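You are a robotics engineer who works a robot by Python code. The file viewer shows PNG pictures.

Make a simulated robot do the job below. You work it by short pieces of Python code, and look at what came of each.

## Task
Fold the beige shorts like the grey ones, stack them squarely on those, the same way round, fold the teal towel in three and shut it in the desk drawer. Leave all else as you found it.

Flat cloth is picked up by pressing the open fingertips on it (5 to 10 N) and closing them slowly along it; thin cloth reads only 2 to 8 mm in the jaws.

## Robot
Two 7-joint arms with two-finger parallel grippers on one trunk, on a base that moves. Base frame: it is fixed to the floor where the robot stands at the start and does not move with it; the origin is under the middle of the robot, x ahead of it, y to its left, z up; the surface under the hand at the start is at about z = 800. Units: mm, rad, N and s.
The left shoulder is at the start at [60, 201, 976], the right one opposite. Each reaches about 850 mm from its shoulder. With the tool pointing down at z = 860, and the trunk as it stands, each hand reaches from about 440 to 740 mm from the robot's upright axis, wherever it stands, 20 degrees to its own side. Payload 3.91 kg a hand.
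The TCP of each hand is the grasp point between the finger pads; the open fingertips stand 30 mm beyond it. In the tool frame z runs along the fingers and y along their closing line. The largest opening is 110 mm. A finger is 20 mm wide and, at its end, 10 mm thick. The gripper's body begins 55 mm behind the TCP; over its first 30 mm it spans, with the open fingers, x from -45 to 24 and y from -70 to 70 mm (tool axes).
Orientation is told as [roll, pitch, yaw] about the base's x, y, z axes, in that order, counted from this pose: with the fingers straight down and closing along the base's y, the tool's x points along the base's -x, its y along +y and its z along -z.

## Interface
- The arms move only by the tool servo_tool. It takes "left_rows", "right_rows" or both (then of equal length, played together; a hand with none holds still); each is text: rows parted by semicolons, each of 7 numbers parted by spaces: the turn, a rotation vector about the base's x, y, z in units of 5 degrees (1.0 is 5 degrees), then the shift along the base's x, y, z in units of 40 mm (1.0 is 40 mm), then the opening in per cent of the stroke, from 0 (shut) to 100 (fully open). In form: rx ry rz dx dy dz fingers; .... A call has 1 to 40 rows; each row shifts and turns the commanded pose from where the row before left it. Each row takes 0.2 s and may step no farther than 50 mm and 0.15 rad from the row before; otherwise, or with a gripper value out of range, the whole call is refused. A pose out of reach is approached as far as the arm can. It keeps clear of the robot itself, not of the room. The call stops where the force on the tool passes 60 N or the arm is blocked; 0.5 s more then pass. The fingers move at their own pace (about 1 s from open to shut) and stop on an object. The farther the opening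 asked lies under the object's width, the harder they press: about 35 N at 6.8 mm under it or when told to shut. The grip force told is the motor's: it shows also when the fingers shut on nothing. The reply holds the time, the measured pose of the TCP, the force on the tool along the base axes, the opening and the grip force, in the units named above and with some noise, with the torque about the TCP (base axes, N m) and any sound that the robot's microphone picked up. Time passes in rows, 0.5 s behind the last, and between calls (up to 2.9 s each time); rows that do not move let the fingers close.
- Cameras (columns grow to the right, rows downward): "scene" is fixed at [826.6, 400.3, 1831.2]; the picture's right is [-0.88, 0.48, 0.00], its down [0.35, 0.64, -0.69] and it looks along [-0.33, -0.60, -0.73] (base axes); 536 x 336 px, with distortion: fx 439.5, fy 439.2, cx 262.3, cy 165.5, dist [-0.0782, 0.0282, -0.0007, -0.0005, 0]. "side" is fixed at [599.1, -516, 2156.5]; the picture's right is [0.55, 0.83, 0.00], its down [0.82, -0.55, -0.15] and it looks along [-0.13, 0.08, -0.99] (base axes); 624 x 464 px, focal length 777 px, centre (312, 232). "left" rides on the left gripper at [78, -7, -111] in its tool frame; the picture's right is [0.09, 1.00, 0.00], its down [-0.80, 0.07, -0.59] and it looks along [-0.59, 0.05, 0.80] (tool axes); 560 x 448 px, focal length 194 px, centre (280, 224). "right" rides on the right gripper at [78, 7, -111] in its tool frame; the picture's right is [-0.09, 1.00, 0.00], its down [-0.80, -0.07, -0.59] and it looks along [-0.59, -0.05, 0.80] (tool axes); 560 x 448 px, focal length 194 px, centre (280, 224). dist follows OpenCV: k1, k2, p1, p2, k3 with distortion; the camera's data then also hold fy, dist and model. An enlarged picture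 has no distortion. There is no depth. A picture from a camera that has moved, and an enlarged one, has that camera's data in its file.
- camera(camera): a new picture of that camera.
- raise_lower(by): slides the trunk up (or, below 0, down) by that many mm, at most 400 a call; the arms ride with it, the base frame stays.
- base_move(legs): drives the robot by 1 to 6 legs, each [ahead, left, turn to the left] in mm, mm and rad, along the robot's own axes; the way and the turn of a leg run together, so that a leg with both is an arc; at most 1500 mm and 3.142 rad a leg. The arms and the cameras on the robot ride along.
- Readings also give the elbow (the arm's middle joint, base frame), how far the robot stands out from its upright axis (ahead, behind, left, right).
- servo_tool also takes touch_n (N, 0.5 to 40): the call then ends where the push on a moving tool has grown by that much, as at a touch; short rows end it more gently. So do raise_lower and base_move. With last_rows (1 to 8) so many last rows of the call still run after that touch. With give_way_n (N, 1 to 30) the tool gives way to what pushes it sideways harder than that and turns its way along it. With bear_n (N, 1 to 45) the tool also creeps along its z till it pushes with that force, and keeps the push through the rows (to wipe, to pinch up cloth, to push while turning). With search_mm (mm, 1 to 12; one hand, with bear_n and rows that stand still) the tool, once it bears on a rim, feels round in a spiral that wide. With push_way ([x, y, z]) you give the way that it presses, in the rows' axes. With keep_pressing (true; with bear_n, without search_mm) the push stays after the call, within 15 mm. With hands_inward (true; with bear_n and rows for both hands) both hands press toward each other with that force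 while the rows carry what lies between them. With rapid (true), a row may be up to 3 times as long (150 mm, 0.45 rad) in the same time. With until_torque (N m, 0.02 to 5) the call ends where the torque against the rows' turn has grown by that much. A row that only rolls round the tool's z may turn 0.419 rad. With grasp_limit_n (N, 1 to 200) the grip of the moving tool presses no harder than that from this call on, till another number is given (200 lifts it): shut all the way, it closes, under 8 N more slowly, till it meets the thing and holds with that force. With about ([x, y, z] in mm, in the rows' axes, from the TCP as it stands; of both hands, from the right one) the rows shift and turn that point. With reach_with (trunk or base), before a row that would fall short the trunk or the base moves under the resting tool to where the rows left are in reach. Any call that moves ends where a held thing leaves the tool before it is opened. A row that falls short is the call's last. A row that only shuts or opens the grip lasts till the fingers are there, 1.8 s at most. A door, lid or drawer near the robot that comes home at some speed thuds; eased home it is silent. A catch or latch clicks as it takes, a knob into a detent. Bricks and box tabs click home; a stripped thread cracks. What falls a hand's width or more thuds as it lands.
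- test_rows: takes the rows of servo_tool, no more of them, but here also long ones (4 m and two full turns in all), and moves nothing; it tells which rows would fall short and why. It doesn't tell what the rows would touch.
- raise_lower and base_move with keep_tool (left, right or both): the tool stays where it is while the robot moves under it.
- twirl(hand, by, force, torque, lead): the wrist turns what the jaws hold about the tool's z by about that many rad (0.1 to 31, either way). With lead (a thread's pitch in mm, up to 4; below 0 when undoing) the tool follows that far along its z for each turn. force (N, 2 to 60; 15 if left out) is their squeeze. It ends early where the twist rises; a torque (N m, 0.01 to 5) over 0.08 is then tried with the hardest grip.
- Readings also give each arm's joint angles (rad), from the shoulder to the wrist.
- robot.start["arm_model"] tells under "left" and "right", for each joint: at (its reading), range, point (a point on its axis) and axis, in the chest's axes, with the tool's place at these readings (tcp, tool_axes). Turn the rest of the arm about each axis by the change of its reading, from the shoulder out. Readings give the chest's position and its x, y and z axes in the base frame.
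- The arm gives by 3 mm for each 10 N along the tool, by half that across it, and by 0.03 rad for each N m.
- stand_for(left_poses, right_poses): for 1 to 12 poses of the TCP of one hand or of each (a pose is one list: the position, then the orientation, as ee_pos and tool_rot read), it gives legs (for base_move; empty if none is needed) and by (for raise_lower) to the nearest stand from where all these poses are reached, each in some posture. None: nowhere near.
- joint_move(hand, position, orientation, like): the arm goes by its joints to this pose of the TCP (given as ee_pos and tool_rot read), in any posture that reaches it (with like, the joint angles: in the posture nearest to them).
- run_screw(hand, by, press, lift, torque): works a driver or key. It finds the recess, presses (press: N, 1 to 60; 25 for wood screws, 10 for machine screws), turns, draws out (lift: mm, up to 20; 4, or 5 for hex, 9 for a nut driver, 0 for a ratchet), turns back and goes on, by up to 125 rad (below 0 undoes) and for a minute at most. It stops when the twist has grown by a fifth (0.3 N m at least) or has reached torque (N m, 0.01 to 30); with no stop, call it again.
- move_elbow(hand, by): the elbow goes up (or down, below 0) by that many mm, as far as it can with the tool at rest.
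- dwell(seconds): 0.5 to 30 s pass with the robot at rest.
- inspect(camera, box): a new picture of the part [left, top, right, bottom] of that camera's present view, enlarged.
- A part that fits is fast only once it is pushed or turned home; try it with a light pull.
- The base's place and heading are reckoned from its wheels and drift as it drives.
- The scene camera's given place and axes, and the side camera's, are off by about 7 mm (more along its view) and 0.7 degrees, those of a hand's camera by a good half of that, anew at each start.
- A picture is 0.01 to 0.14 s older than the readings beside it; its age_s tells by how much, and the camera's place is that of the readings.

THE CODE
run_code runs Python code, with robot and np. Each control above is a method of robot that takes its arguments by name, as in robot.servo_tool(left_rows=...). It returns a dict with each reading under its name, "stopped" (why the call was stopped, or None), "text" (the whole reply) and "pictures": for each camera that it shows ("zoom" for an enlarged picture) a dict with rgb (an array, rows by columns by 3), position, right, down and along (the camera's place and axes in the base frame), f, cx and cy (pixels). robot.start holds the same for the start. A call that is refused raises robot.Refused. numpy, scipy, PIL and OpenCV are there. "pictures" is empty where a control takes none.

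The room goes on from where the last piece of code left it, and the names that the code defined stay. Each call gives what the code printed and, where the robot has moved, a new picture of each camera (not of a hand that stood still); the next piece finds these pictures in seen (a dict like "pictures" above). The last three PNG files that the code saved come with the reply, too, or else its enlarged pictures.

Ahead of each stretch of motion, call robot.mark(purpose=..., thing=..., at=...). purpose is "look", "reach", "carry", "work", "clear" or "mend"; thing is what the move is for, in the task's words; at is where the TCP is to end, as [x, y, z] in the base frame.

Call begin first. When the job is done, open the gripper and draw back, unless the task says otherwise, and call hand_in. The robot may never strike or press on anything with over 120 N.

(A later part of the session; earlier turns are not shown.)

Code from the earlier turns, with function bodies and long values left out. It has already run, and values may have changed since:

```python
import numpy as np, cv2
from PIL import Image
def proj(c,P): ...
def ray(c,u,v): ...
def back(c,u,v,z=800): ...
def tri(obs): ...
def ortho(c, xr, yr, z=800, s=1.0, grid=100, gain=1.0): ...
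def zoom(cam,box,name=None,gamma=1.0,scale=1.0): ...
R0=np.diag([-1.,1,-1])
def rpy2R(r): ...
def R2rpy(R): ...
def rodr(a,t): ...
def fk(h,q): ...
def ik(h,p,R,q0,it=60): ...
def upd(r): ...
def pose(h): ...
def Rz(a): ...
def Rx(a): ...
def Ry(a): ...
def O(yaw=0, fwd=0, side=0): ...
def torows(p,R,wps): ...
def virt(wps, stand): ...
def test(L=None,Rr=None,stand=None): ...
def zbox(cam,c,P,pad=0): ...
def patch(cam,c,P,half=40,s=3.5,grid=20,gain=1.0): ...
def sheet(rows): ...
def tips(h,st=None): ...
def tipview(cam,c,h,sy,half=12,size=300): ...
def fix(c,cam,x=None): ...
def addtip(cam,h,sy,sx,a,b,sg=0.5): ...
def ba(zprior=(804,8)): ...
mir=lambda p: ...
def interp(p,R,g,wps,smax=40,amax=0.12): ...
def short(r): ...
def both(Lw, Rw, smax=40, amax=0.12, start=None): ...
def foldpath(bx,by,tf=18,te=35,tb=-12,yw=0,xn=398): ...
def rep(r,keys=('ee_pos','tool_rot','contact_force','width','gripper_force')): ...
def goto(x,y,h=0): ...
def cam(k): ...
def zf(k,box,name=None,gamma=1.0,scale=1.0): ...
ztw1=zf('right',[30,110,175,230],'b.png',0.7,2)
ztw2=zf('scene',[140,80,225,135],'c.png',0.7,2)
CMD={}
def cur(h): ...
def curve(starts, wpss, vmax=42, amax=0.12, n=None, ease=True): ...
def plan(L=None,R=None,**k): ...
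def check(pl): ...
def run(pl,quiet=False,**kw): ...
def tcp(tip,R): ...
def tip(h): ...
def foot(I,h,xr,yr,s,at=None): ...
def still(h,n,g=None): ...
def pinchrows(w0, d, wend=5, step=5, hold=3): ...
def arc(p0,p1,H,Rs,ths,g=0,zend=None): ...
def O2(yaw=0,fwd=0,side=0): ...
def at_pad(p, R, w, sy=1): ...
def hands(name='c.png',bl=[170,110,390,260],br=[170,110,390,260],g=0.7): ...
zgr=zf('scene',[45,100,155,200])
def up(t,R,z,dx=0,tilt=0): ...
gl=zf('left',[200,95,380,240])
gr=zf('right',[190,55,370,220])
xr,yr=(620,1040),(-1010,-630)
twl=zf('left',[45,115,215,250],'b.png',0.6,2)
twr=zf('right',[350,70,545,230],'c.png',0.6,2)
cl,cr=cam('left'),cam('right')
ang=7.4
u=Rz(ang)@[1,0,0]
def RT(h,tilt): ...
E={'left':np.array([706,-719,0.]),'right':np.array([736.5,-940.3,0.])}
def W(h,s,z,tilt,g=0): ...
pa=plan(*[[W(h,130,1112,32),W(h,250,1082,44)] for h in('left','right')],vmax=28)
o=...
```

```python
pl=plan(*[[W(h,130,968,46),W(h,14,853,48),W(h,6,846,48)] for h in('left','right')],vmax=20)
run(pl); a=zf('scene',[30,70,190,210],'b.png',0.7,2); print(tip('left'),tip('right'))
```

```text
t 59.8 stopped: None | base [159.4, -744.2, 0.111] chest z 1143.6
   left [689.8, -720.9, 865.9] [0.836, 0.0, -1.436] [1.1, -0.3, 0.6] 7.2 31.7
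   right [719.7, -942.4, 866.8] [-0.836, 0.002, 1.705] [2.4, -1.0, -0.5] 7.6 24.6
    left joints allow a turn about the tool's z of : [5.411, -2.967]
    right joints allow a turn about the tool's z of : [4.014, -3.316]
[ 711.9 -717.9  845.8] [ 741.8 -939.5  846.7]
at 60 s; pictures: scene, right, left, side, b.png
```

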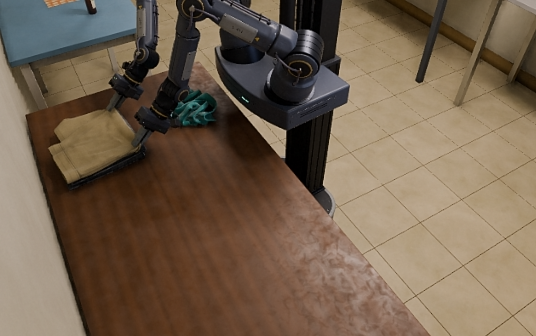

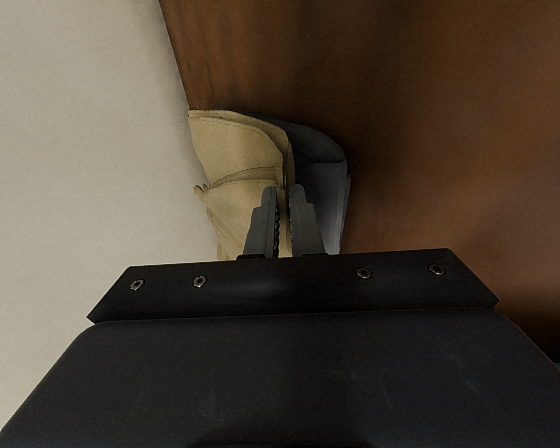

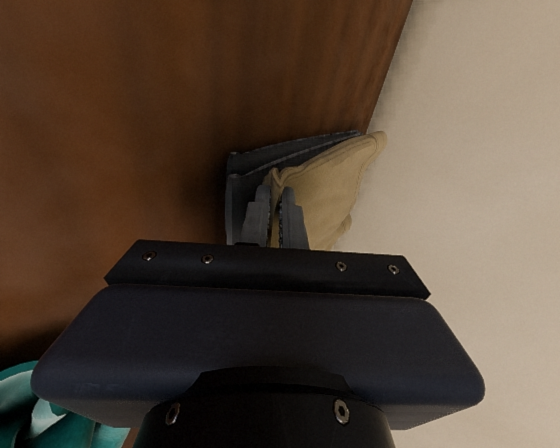

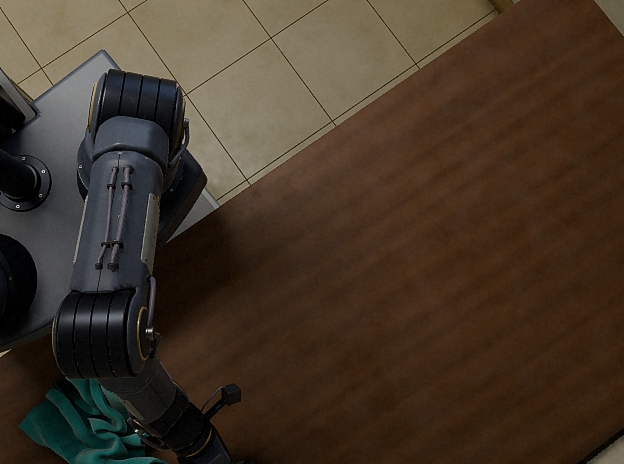

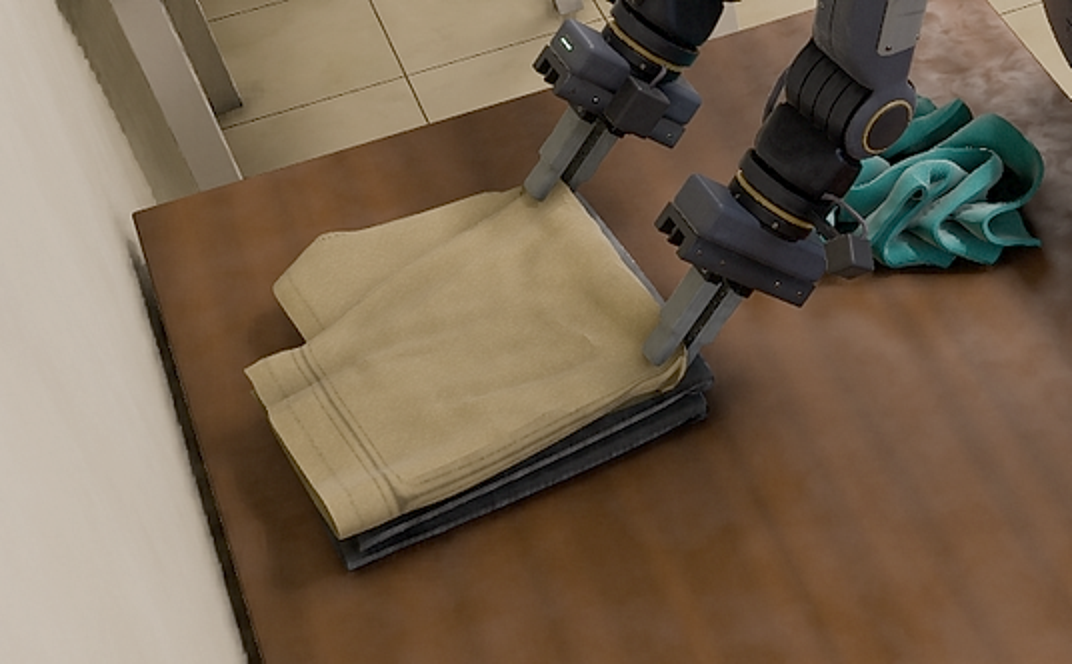

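```python
xr,yr=(650,1010),(-1020,-630)
zb=zf('scene',[40,100,160,200])
sheet([[ortho(zb,xr,yr,z=840,s=1.8,grid=50,gain=1.3),ortho(zgr,xr,yr,z=825,s=1.8,grid=50,gain=1.4)]]).save('a.png')
hl,hr=hands(bl=[210,110,400,260],br=[175,95,365,250],g=0.5)
Image.open('c.png').resize((1680,672),Image.BICUBIC).save('c.png')
```

```text
at 60 s; pictures: a.png, c.png
```

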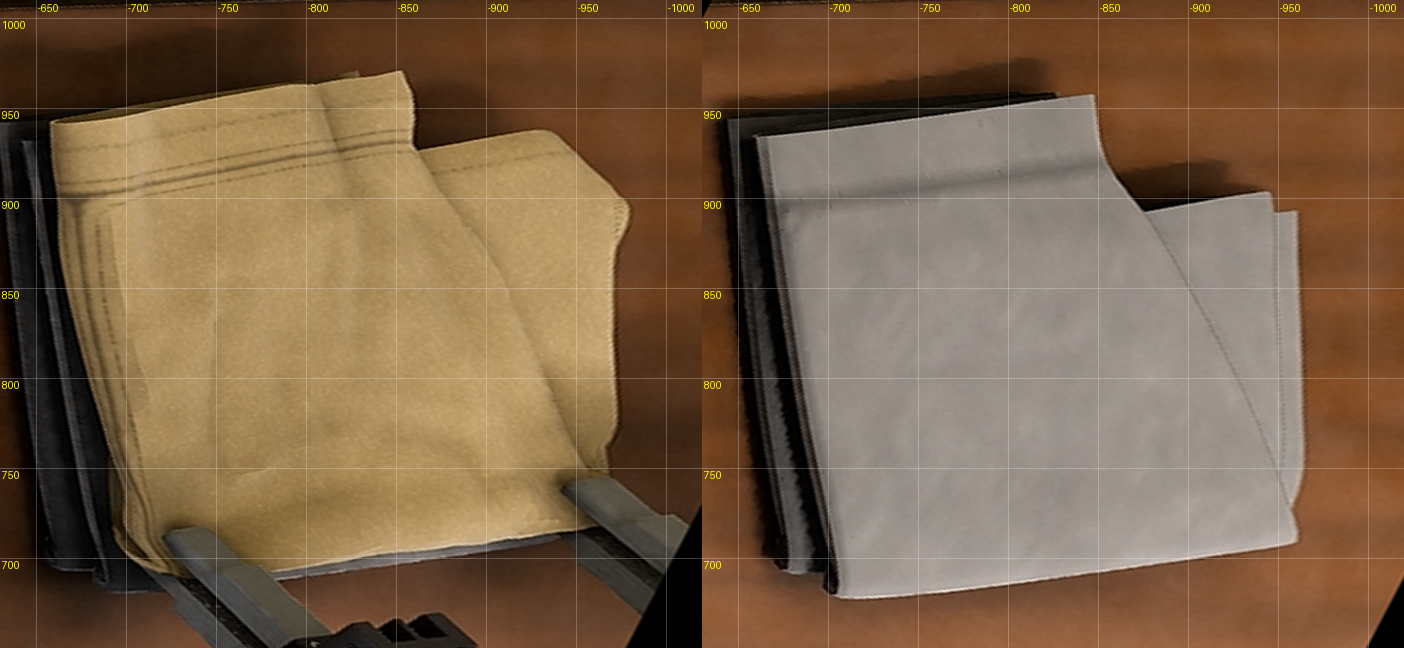

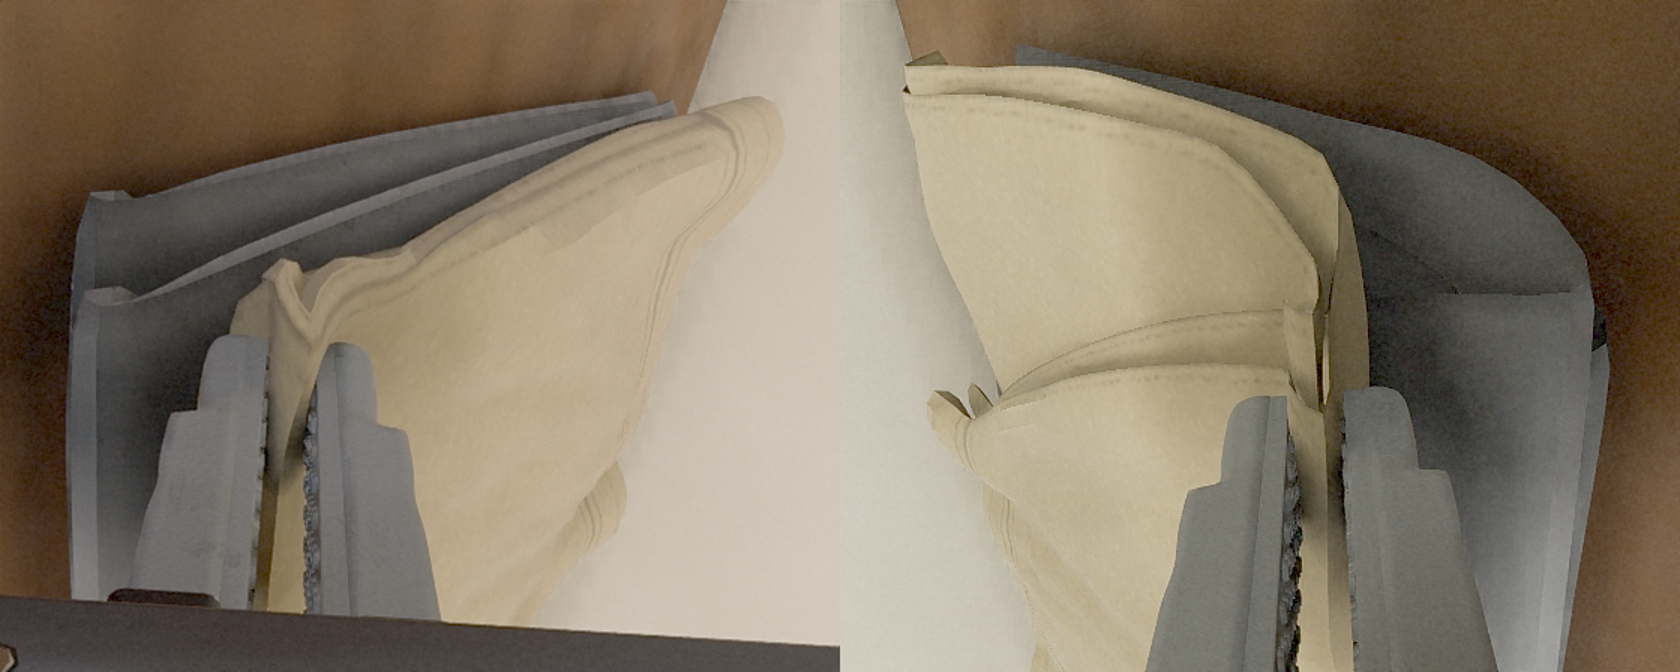

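```python
run(plan(*[[W(h,-4,843,48)] for h in('left','right')],n=3),quiet=True)
robot.mark(purpose='clear',thing='beige shorts',at=[620,-730,930])
up_=Rz(7.6)@[np.cos(np.radians(48)),0,np.sin(np.radians(48))]
def rel(h,open_,backd,g,extra=(0,0,0)):
    p,R,_=W(h,-4,843,48); return (p+up_*(open_-7)/2-R[:,2]*backd+np.array(extra),R,g)
pl={h:[rel(h,18,0,18/1.1),rel(h,28,0,28/1.1),rel(h,34,0,34/1.1),rel(h,34,2,34/1.1),rel(h,34,10,34/1.1,(-2,0,0)),rel(h,34,24,34/1.1,(-4,0,0)),rel(h,34,45,34/1.1,(-6,0,0)),rel(h,34,70,34/1.1,(-6,0,6)),rel(h,34,85,34/1.1,(-6,0,20))] for h in('left','right')}
run(pl); a=zf('scene',[30,70,190,210],'b.png',0.7,2)
```

```text
t 63.4 stopped: None | base [159.4, -744.2, 0.111] chest z 1144.3
   left [620.4, -729.0, 950.1] [0.831, 0.003, -1.438] [0.2, 0.4, -0.1] 34.2 0.2
   right [650.6, -950.7, 949.7] [-0.832, -0.002, 1.703] [1.8, -1.7, -0.5] 33.8 0.0
    left joints allow a turn about the tool's z of : [5.236, -3.142]
    right joints allow a turn about the tool's z of : [4.014, -3.491]
at 63 s; pictures: scene, right, left, side, b.png
```

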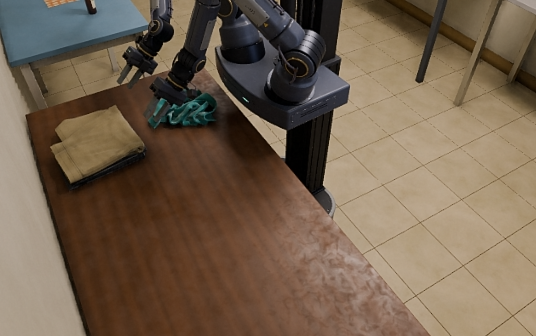

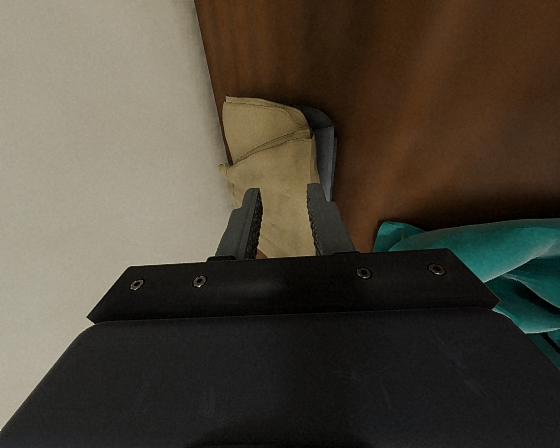

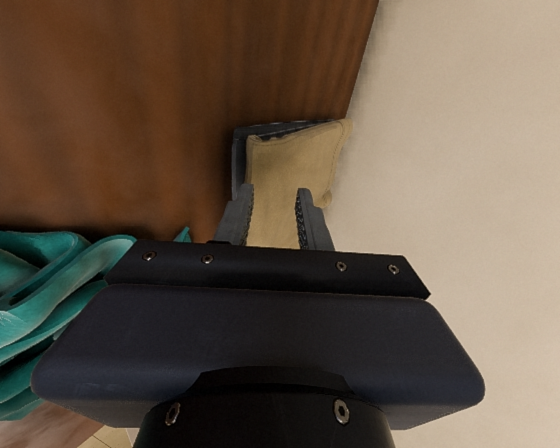

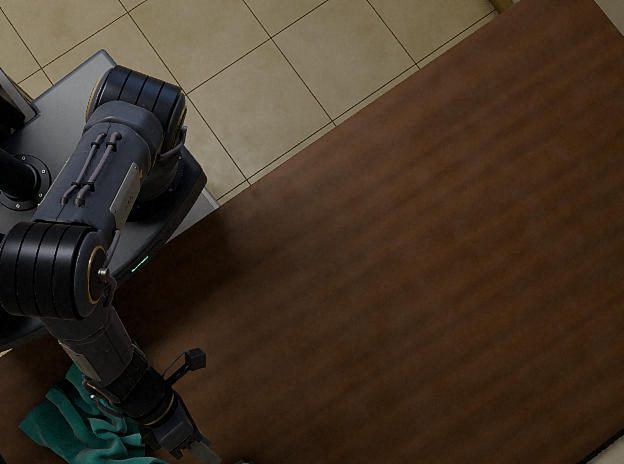

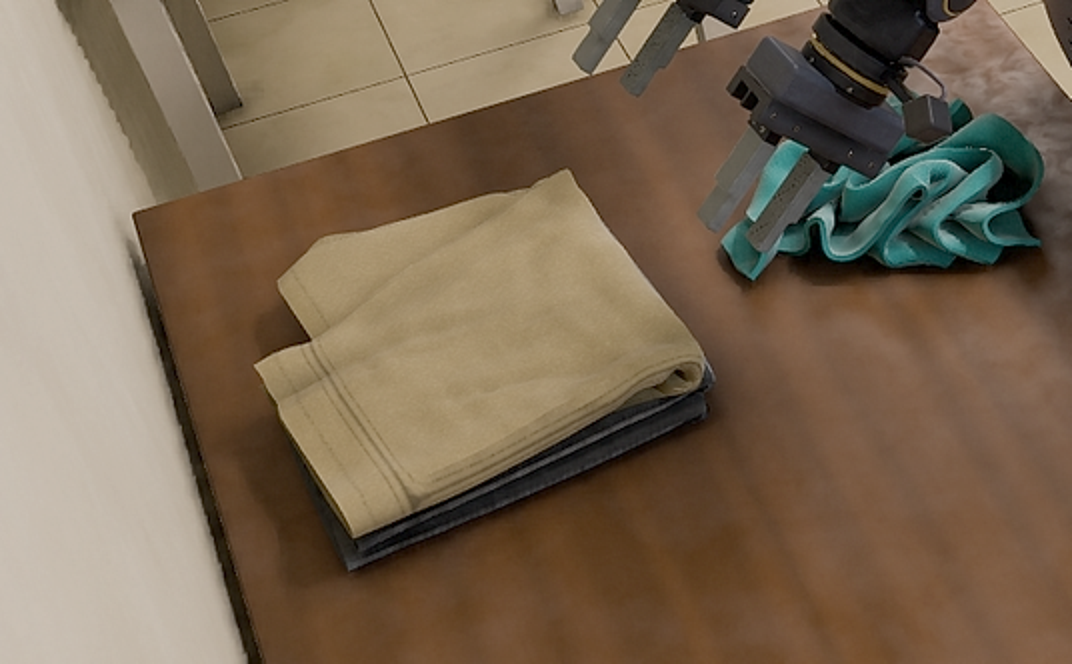

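```python
xr,yr=(340,670),(-1030,-720)
sheet([[ortho(c,xr,yr,z=805,s=2.3,grid=50,gain=g) for c,g in((twr,1.7),(twl,1.6))]]).save('a.png')
T=lambda *o: print(np.round(tri(list(o))[0]),np.round(np.abs(tri(list(o))[1]).max(),1))
print('A');T((twl,490/2,813/2),(twr,1063/2,53/2),(ztw1,80/2,305/2),(ztw2,602/2,90/2))
print('B');T((twl,172/2,112/2),(ztw1,850/2,148/2),(ztw2,945/2,488/2))
print('C');T((twl,1054/2,400/2),(twr,60/2,600/2),(ztw1,998/2,833/2),(ztw2,206/2,582/2))
print('C2 (lower edge bend)');T((twl,1072/2,542/2),(twr,92/2,428/2),(ztw2,122/2,487/2))
print('arch top');T((twl,995/2,452/2),(twr,130/2,598/2),(ztw2,236/2,490/2))
print('D?');T((twl,530/2,197/2),(ztw1,947/2,420/2),(ztw2,708/2,552/2))
print('D2?');T((twl,375/2,130/2),(ztw1,938/2,310/2),(ztw2,815/2,543/2))
print('peak');T((twl,503/2,362/2),(ztw1,745/2,492/2),(ztw2,648/2,345/2))
zc=zf('right',[365,205,470,270],'b.png',0.6,1.5)
zc2=zf('side',[0,360,170,464],'c.png',0.6,1.5)
```

```text
A
[ 427. -997.  803.] 11.1
B
[ 407. -756.  806.] 6.4
C
[ 621. -812.  812.] 6.9
C2 (lower edge bend)
[ 627. -875.  803.] 5.2
arch top
[ 601. -826.  830.] 4.5
D?
[ 480. -767.  803.] 5.8
D2?
[ 450. -754.  804.] 5.4
peak
[ 480. -795.  857.] 10.3
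at 63 s; pictures: a.png, b.png, c.png
```

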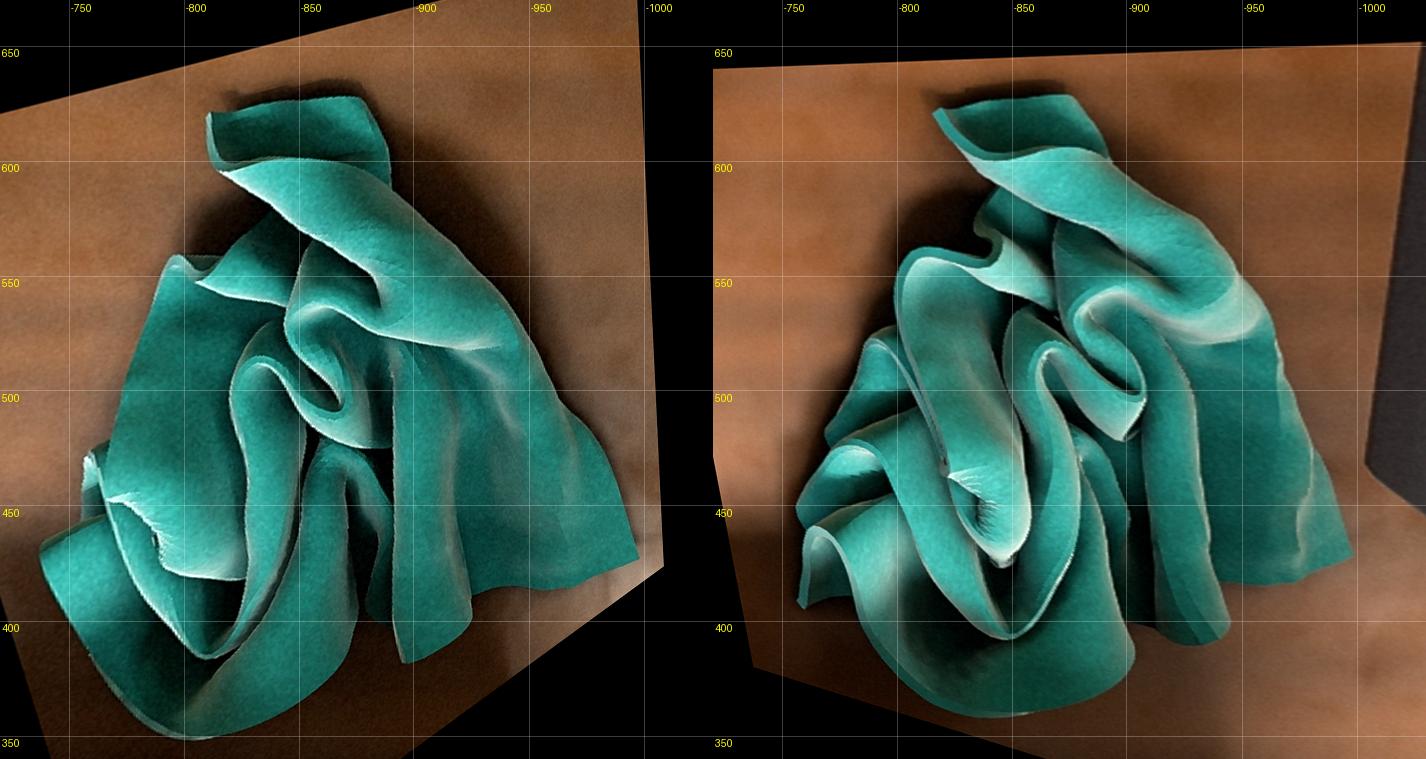

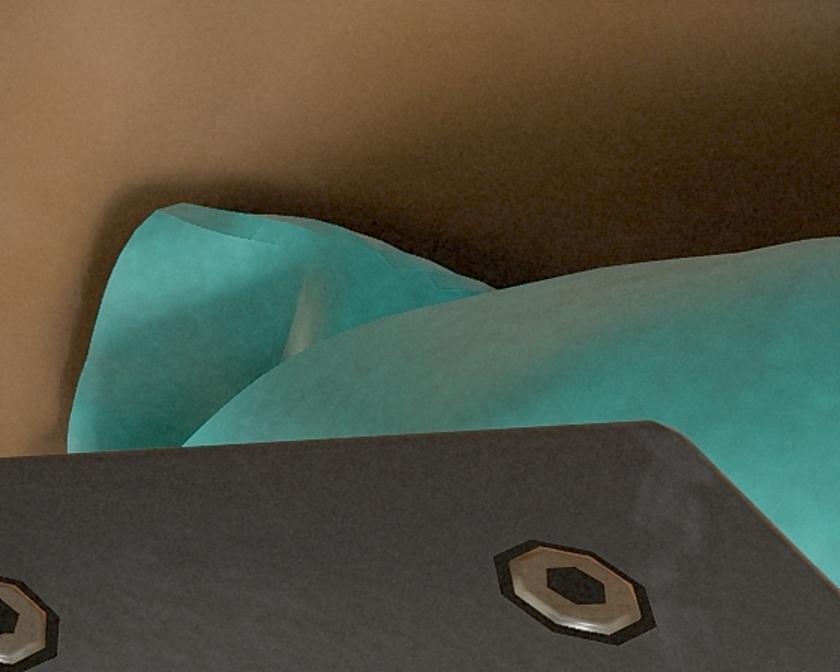

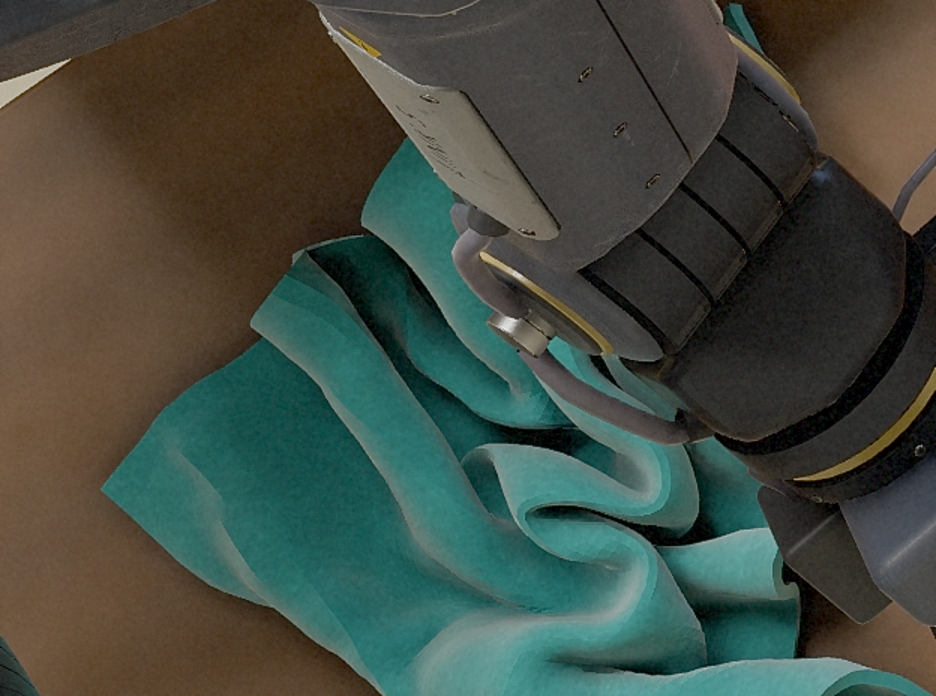

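```python
A0=np.array([426,-997,0.]); e=np.array([0.93,0.37,0]); nn=np.array([-0.37,0.93,0])
gA=A0+22*e+31*nn; print(gA)
GA=46/1.1; GC=50/1.1
for lean in (0,-10,-18):
    RA=O2(21.7,lean); RC=O2(-110)
    Lw=[(tcp([622,-790,905],O2(-100)@np.eye(3)),O2(-100),GC),(tcp([609,-824,860],RC),RC,GC),(tcp([609,-824,803],RC),RC,GC)]
    Rw=[(tcp([540,-965,915],O(60,15)),O(60,15),GA),(tcp(gA+[3,0,850],RA),RA,GA),(tcp(gA+[0,0,804],RA),RA,GA)]
    pl=plan(Lw,Rw); print(lean,end=' '); check(pl)
```

```text
[ 435. -960.    0.]
0 17 rows: every row is in reach
-10 18 rows: every row is in reach
-18 18 rows: every row is in reach
at 63 s; pictures: scene, side
```

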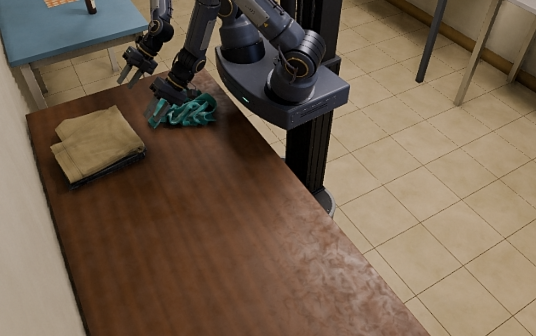

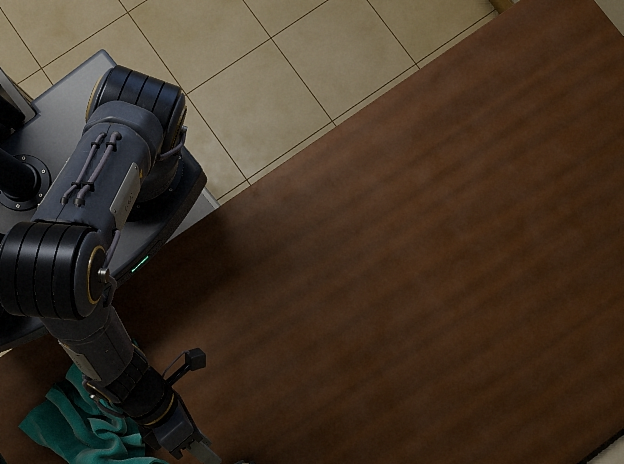

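```python
RA=O2(21.7,0); RC=O2(-110)
robot.mark(purpose='reach',thing='teal towel',at=[435,-960,835])
Lw=[(tcp([622,-790,905],O(-100,15)),O(-100,15),GC),(tcp([609,-824,855],RC),RC,GC)]
Rw=[(tcp([530,-970,915],O(55,15)),O(55,15),GA),(tcp(gA+[0,-3,850],RA),RA,GA)]
pl=plan(Lw,Rw,amax=0.135)
if check(pl): run(pl)
hl,hr=hands(bl=[200,80,360,240],br=[200,80,360,240],g=0.6)
cl,cr=cam('left'),cam('right')
A=foot(ortho(cl,(540,680),(-900,-760),810,4,20,1.8),'left',(540,680),(-900,-760),4)
B=foot(ortho(cr,(370,510),(-1030,-890),805,4,20,2),'right',(370,510),(-1030,-890),4)
sheet([[A,B]]).save('a.png')
```

```text
14 rows: every row is in reach
t 66.6 stopped: None | base [159.3, -744.2, 0.111] chest z 1144.8
   left [608.7, -824.7, 885.3] [0.002, 0.0, -1.916] [0.2, 0.2, 0.0] 50.2 0.2
   right [435.1, -963.5, 880.5] [-0.004, 0.003, 0.382] [0.2, -0.2, -0.2] 46.6 0.1
    left joints allow a turn about the tool's z of : [2.269, -4.887]
    right joints allow a turn about the tool's z of : [2.094, -4.189]
at 67 s; pictures: scene, right, left, side, c.png, a.png
```

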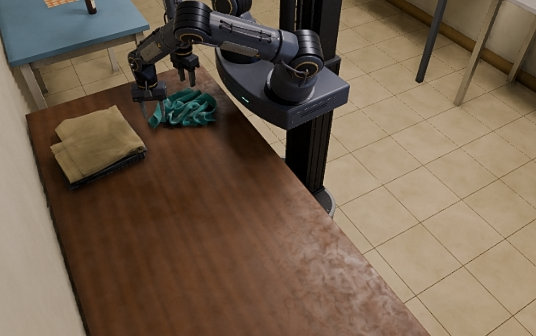

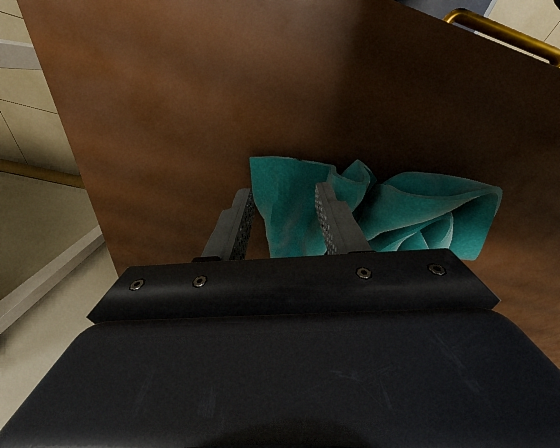

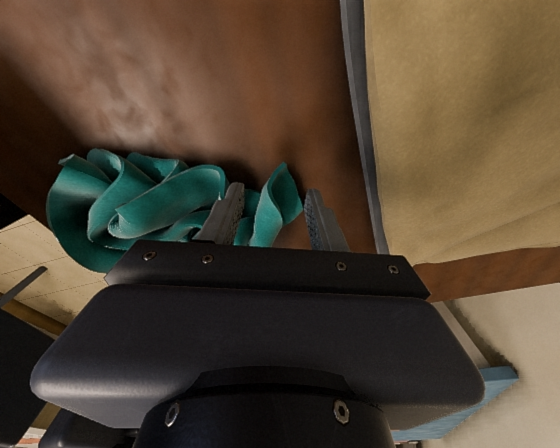

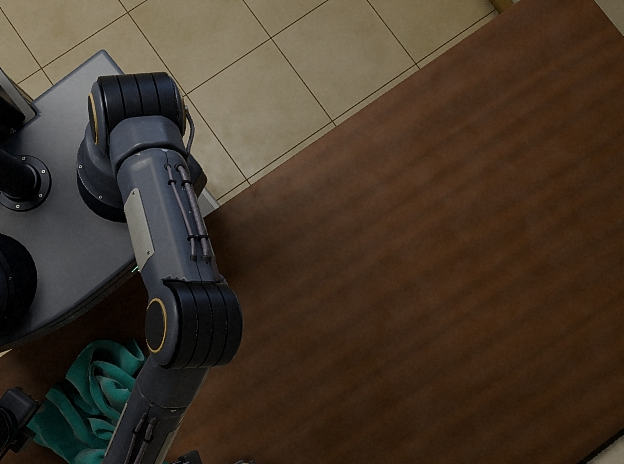

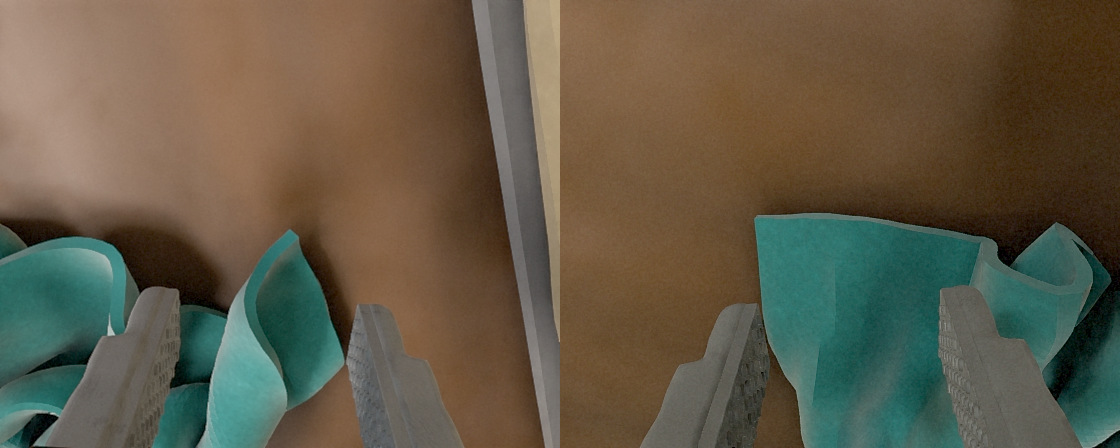

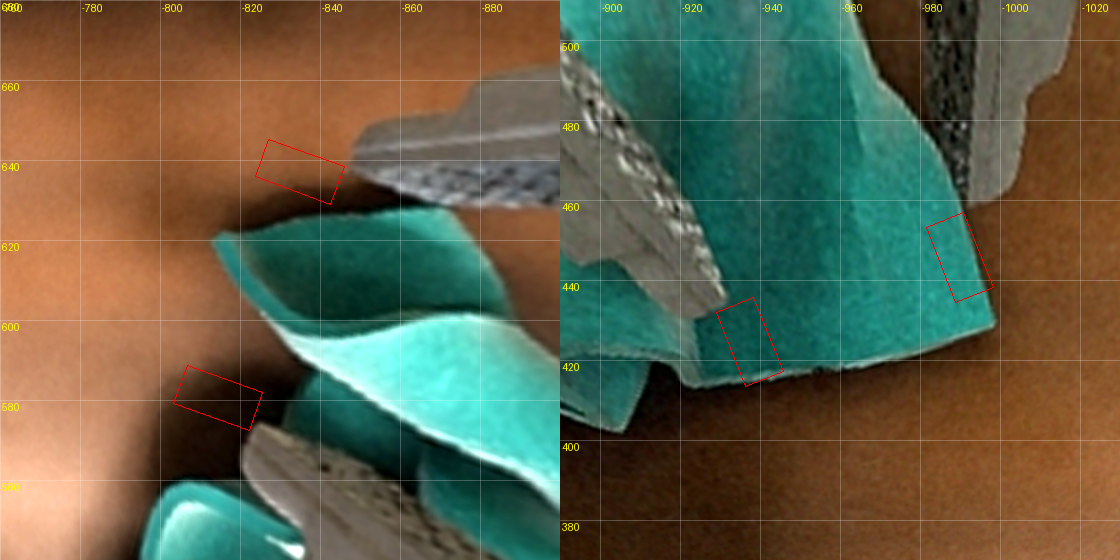

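```python
run(plan([(tcp([609,-827,805],RC),RC,GC)],[(tcp([442,-961,810],RA),RA,GA)],n=4),quiet=True)
r=rep(robot.servo_tool(left_rows=still('left',4),right_rows=still('right',4),bear_n=6)); print(tip('left'),tip('right'))
r=rep(robot.servo_tool(left_rows=pinchrows(50,[0,0,0],step=5.5),right_rows=pinchrows(46,[0,0,0],step=5),bear_n=6)); print(tip('left'),tip('right'))
CMD.update(left=0,right=0)
hands(bl=[210,120,350,250],br=[210,120,350,250],g=0.6)
```

```text
t 69.0 stopped: None | base [159.3, -744.2, 0.111] chest z 1145.0
   left [609.3, -826.8, 829.8] [0.0, 0.0, -1.925] [-0.7, 2.1, 9.5] 50.4 0.3
   right [441.1, -960.7, 834.1] [0.005, -0.002, 0.375] [0.5, -0.3, 2.6] 43.6 0.2
    left_mean force : [0.12, 0.93, 3.63]
    right_mean force : [0.39, -0.06, 0.53]
    left joints allow a turn about the tool's z of : [2.269, -4.887]
    right joints allow a turn about the tool's z of : [0.0, -5.061]
[ 609.3 -826.8  799.8] [ 441.1 -960.5  804.1]
t 77.4 stopped: None | base [159.3, -744.2, 0.111] chest z 1144.8
   left [609.4, -826.9, 829.8] [-0.002, 0.0, -1.925] [-0.7, 1.2, 5.3] 3.0 25.7
   right [441.7, -960.3, 833.6] [-0.002, -0.002, 0.381] [0.1, -0.6, 5.6] 6.8 6.6
    left_mean force : [-0.55, 1.02, 5.99]
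    right_mean force : [0.27, -0.33, 5.88]
    left joints allow a turn about the tool's z of : [2.269, -4.887]
    right joints allow a turn about the tool's z of : [0.0, -5.061]
[ 609.3 -826.9  799.8] [ 441.8 -960.3  803.6]
at 77 s; pictures: scene, right, left, side, c.png
```

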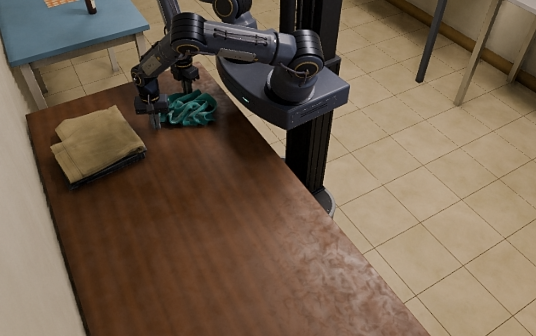

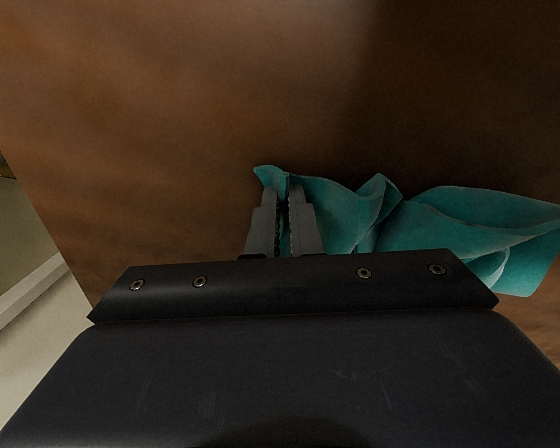

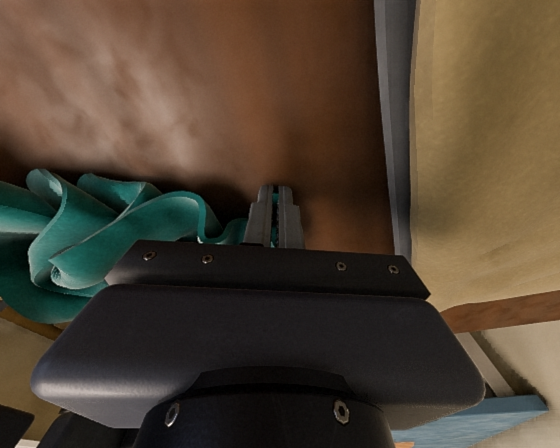

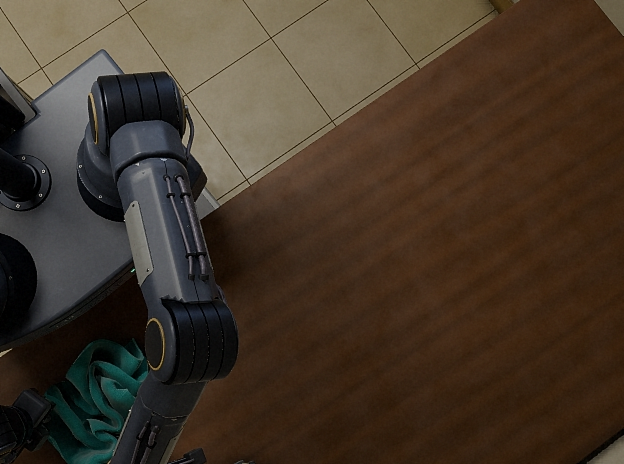

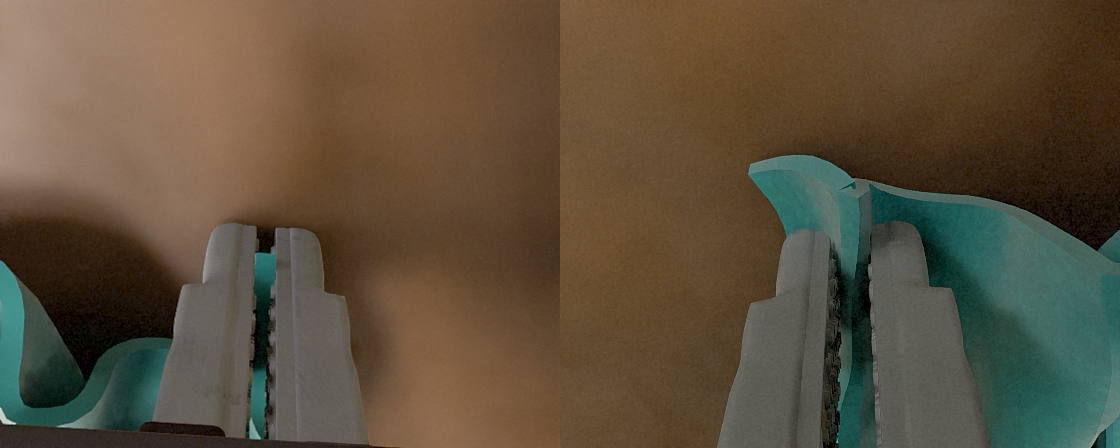

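```python
def pair(mid,z,ang,L,yl,yr_,tilt=0,g=0):
    d=np.array([np.cos(np.radians(ang)),np.sin(np.radians(ang)),0]); m=np.array([mid[0],mid[1],z],float)
    Rl=Ry(-tilt)@O2(yl); Rr_=Ry(-tilt)@O2(yr_)
    return (tcp(m+d*L/2,Rl),Rl,g),(tcp(m-d*L/2,Rr_),Rr_,g)
robot.mark(purpose='carry',thing='teal towel',at=[530,-730,1130])
wp=[pair((525,-893),860,41,214,-112,28),pair((525,-880),960,60,220,-108,55),pair((530,-850),1100,85,228,-93,85)]
pl=plan([w[0] for w in wp],[w[1] for w in wp],vmax=24)
if check(pl): run(pl)
a=zf('scene',[80,0,280,160],'b.png',0.7,2)
```

```text
16 rows: every row is in reach
t 81.1 stopped: None | base [159.3, -744.2, 0.111] chest z 1145.0
   left [540.5, -736.3, 1127.6] [0.0, -0.005, -1.62] [0.3, 0.2, -0.4] 2.9 26.2
   right [520.3, -964.2, 1127.4] [-0.002, -0.002, 1.483] [0.4, -0.2, -0.5] 6.1 4.2
    left joints allow a turn about the tool's z of : [2.793, -4.887]
    right joints allow a turn about the tool's z of : [4.014, -2.618]
at 81 s; pictures: scene, right, left, side, b.png
```

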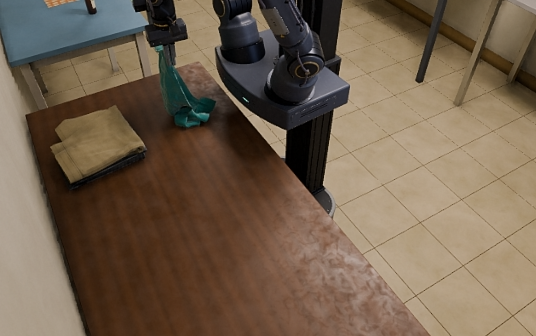

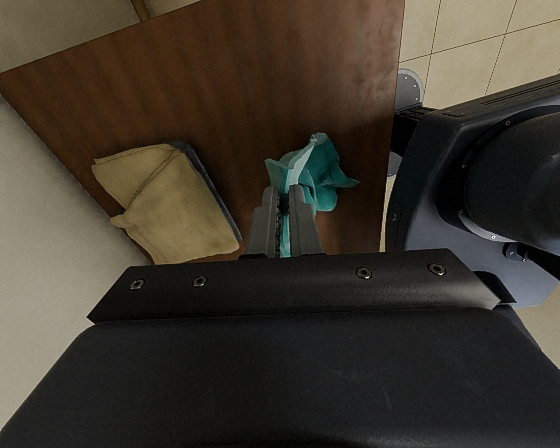

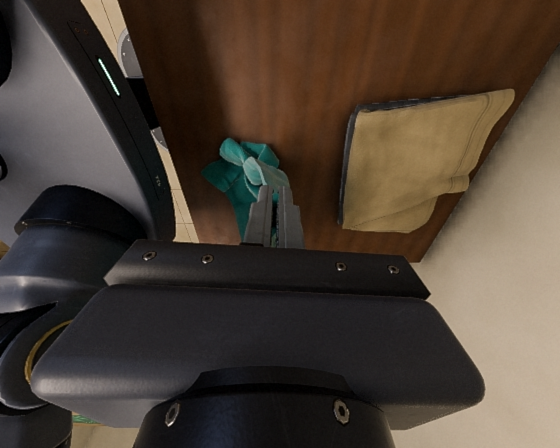

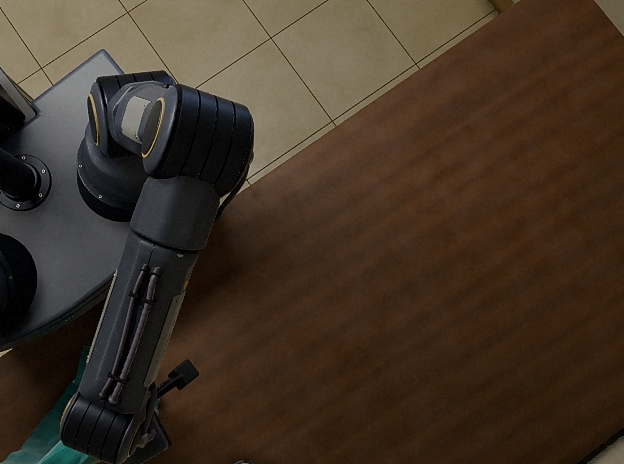

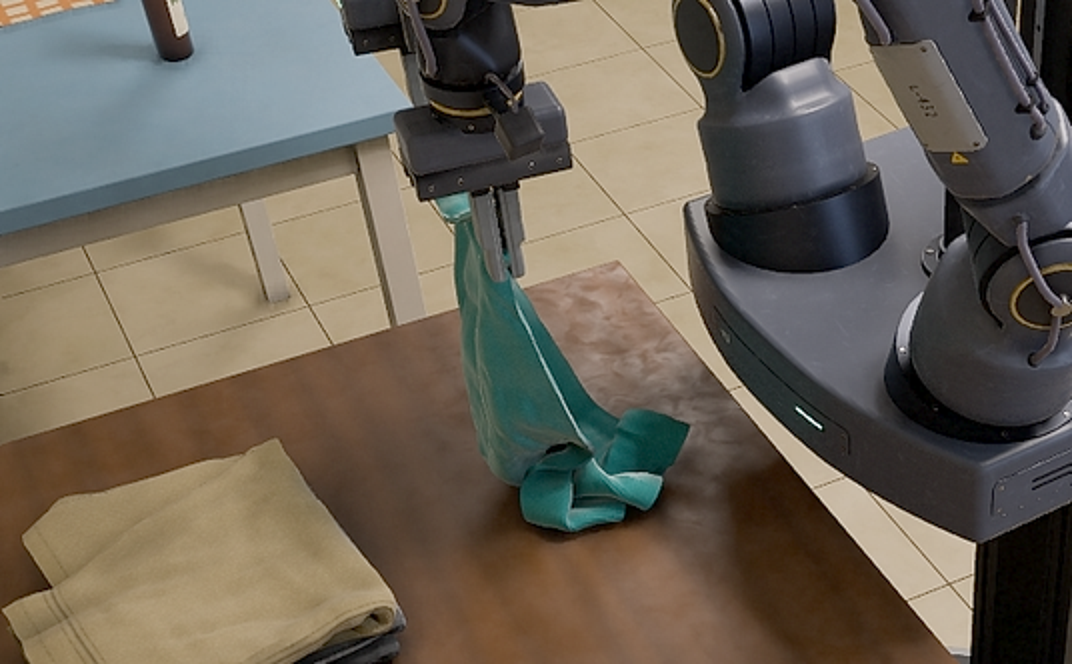

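```python
sl=zf('left',[325,75,530,250]); sr=zf('right',[80,130,260,270])
xr,yr=(650,1000),(-1020,-630)
sheet([[ortho(c,xr,yr,z=835,s=1.7,grid=50,gain=1.3) for c in(sl,sr)]]).save('a.png')
wp=[pair((535,-820),1240,92,230,-87,92,5),pair((545,-790),1370,96.4,234,-84,96,15)]
pl=plan([w[0] for w in wp],[w[1] for w in wp],vmax=30)
if check(pl): run(pl)
```

```text
12 rows: every row is in reach
t 84.5 stopped: None | base [159.3, -744.3, 0.111] chest z 1144.2
   left [524.1, -673.9, 1398.9] [0.26, -0.026, -1.464] [0.0, 0.1, -0.7] 2.9 25.6
   right [551.1, -905.8, 1399.3] [-0.262, 0.03, 1.669] [0.9, -0.7, -0.4] 6.0 3.8
    left joints allow a turn about the tool's z of : [2.443, -3.84]
    right joints allow a turn about the tool's z of : [5.236, -1.745]
at 85 s; pictures: scene, right, left, side, a.png
```

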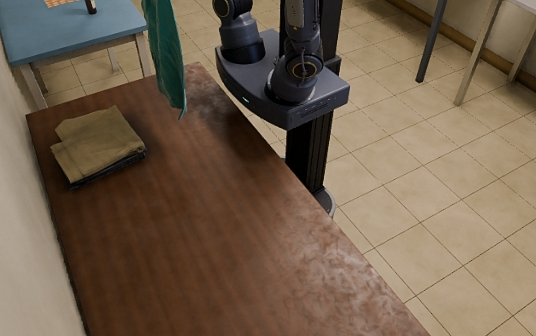

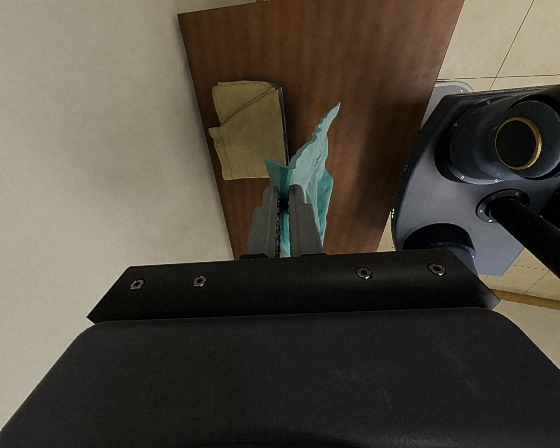

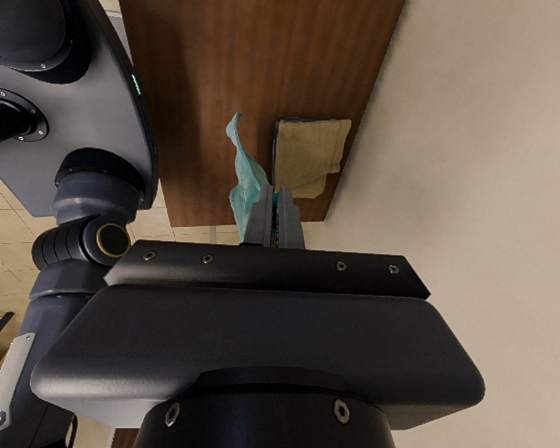

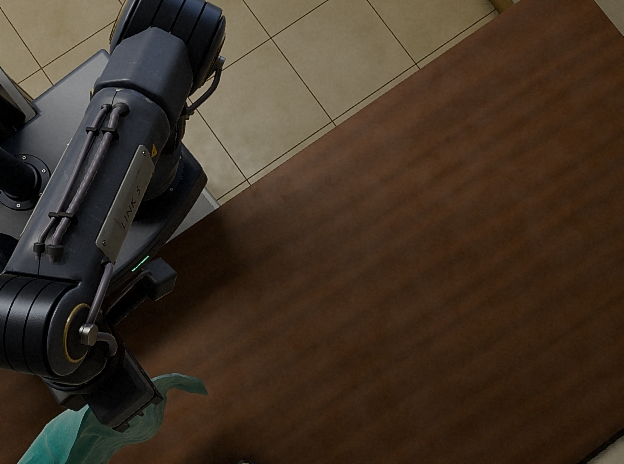

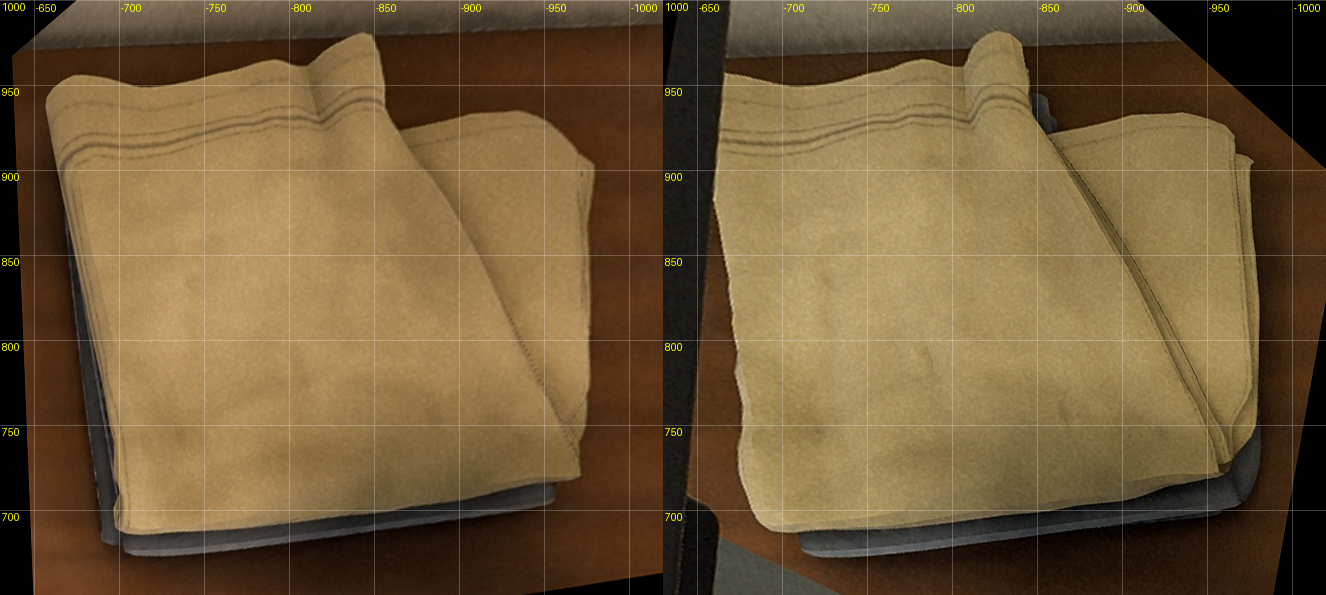

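```python
cl,cr,cs,csn=[cam(k) for k in('left','right','side','scene')]
P,e_=tri([(cl,241,113),(cs,207,394),(csn,180,119)]); print(P,e_)
print(tip('left'),tip('right'))
print('right corner at that height',back(cr,340,102,P[2]),back(cr,340,102,P[2]+25))
a=zf('left',[205,100,320,240]); b=zf('right',[250,90,365,240]); c=zf('scene',[120,0,220,130])
sheet([[Image.fromarray((255*(z['rgb']/255.)**0.7).astype(np.uint8)) for z in(a,b,c)]]).save('c.png')
```

```text
[ 555.4 -682.4  924.7] [array([ 0.9, -0.4]), array([-1.9, -1.2]), array([-0.3,  0.2])]
[ 531.8 -673.8 1369.9] [ 558.9 -905.9 1370.3]
right corner at that height [ 534.5 -939.4  924.7] [ 534.3 -941.   949.7]
at 89 s; pictures: c.png
```

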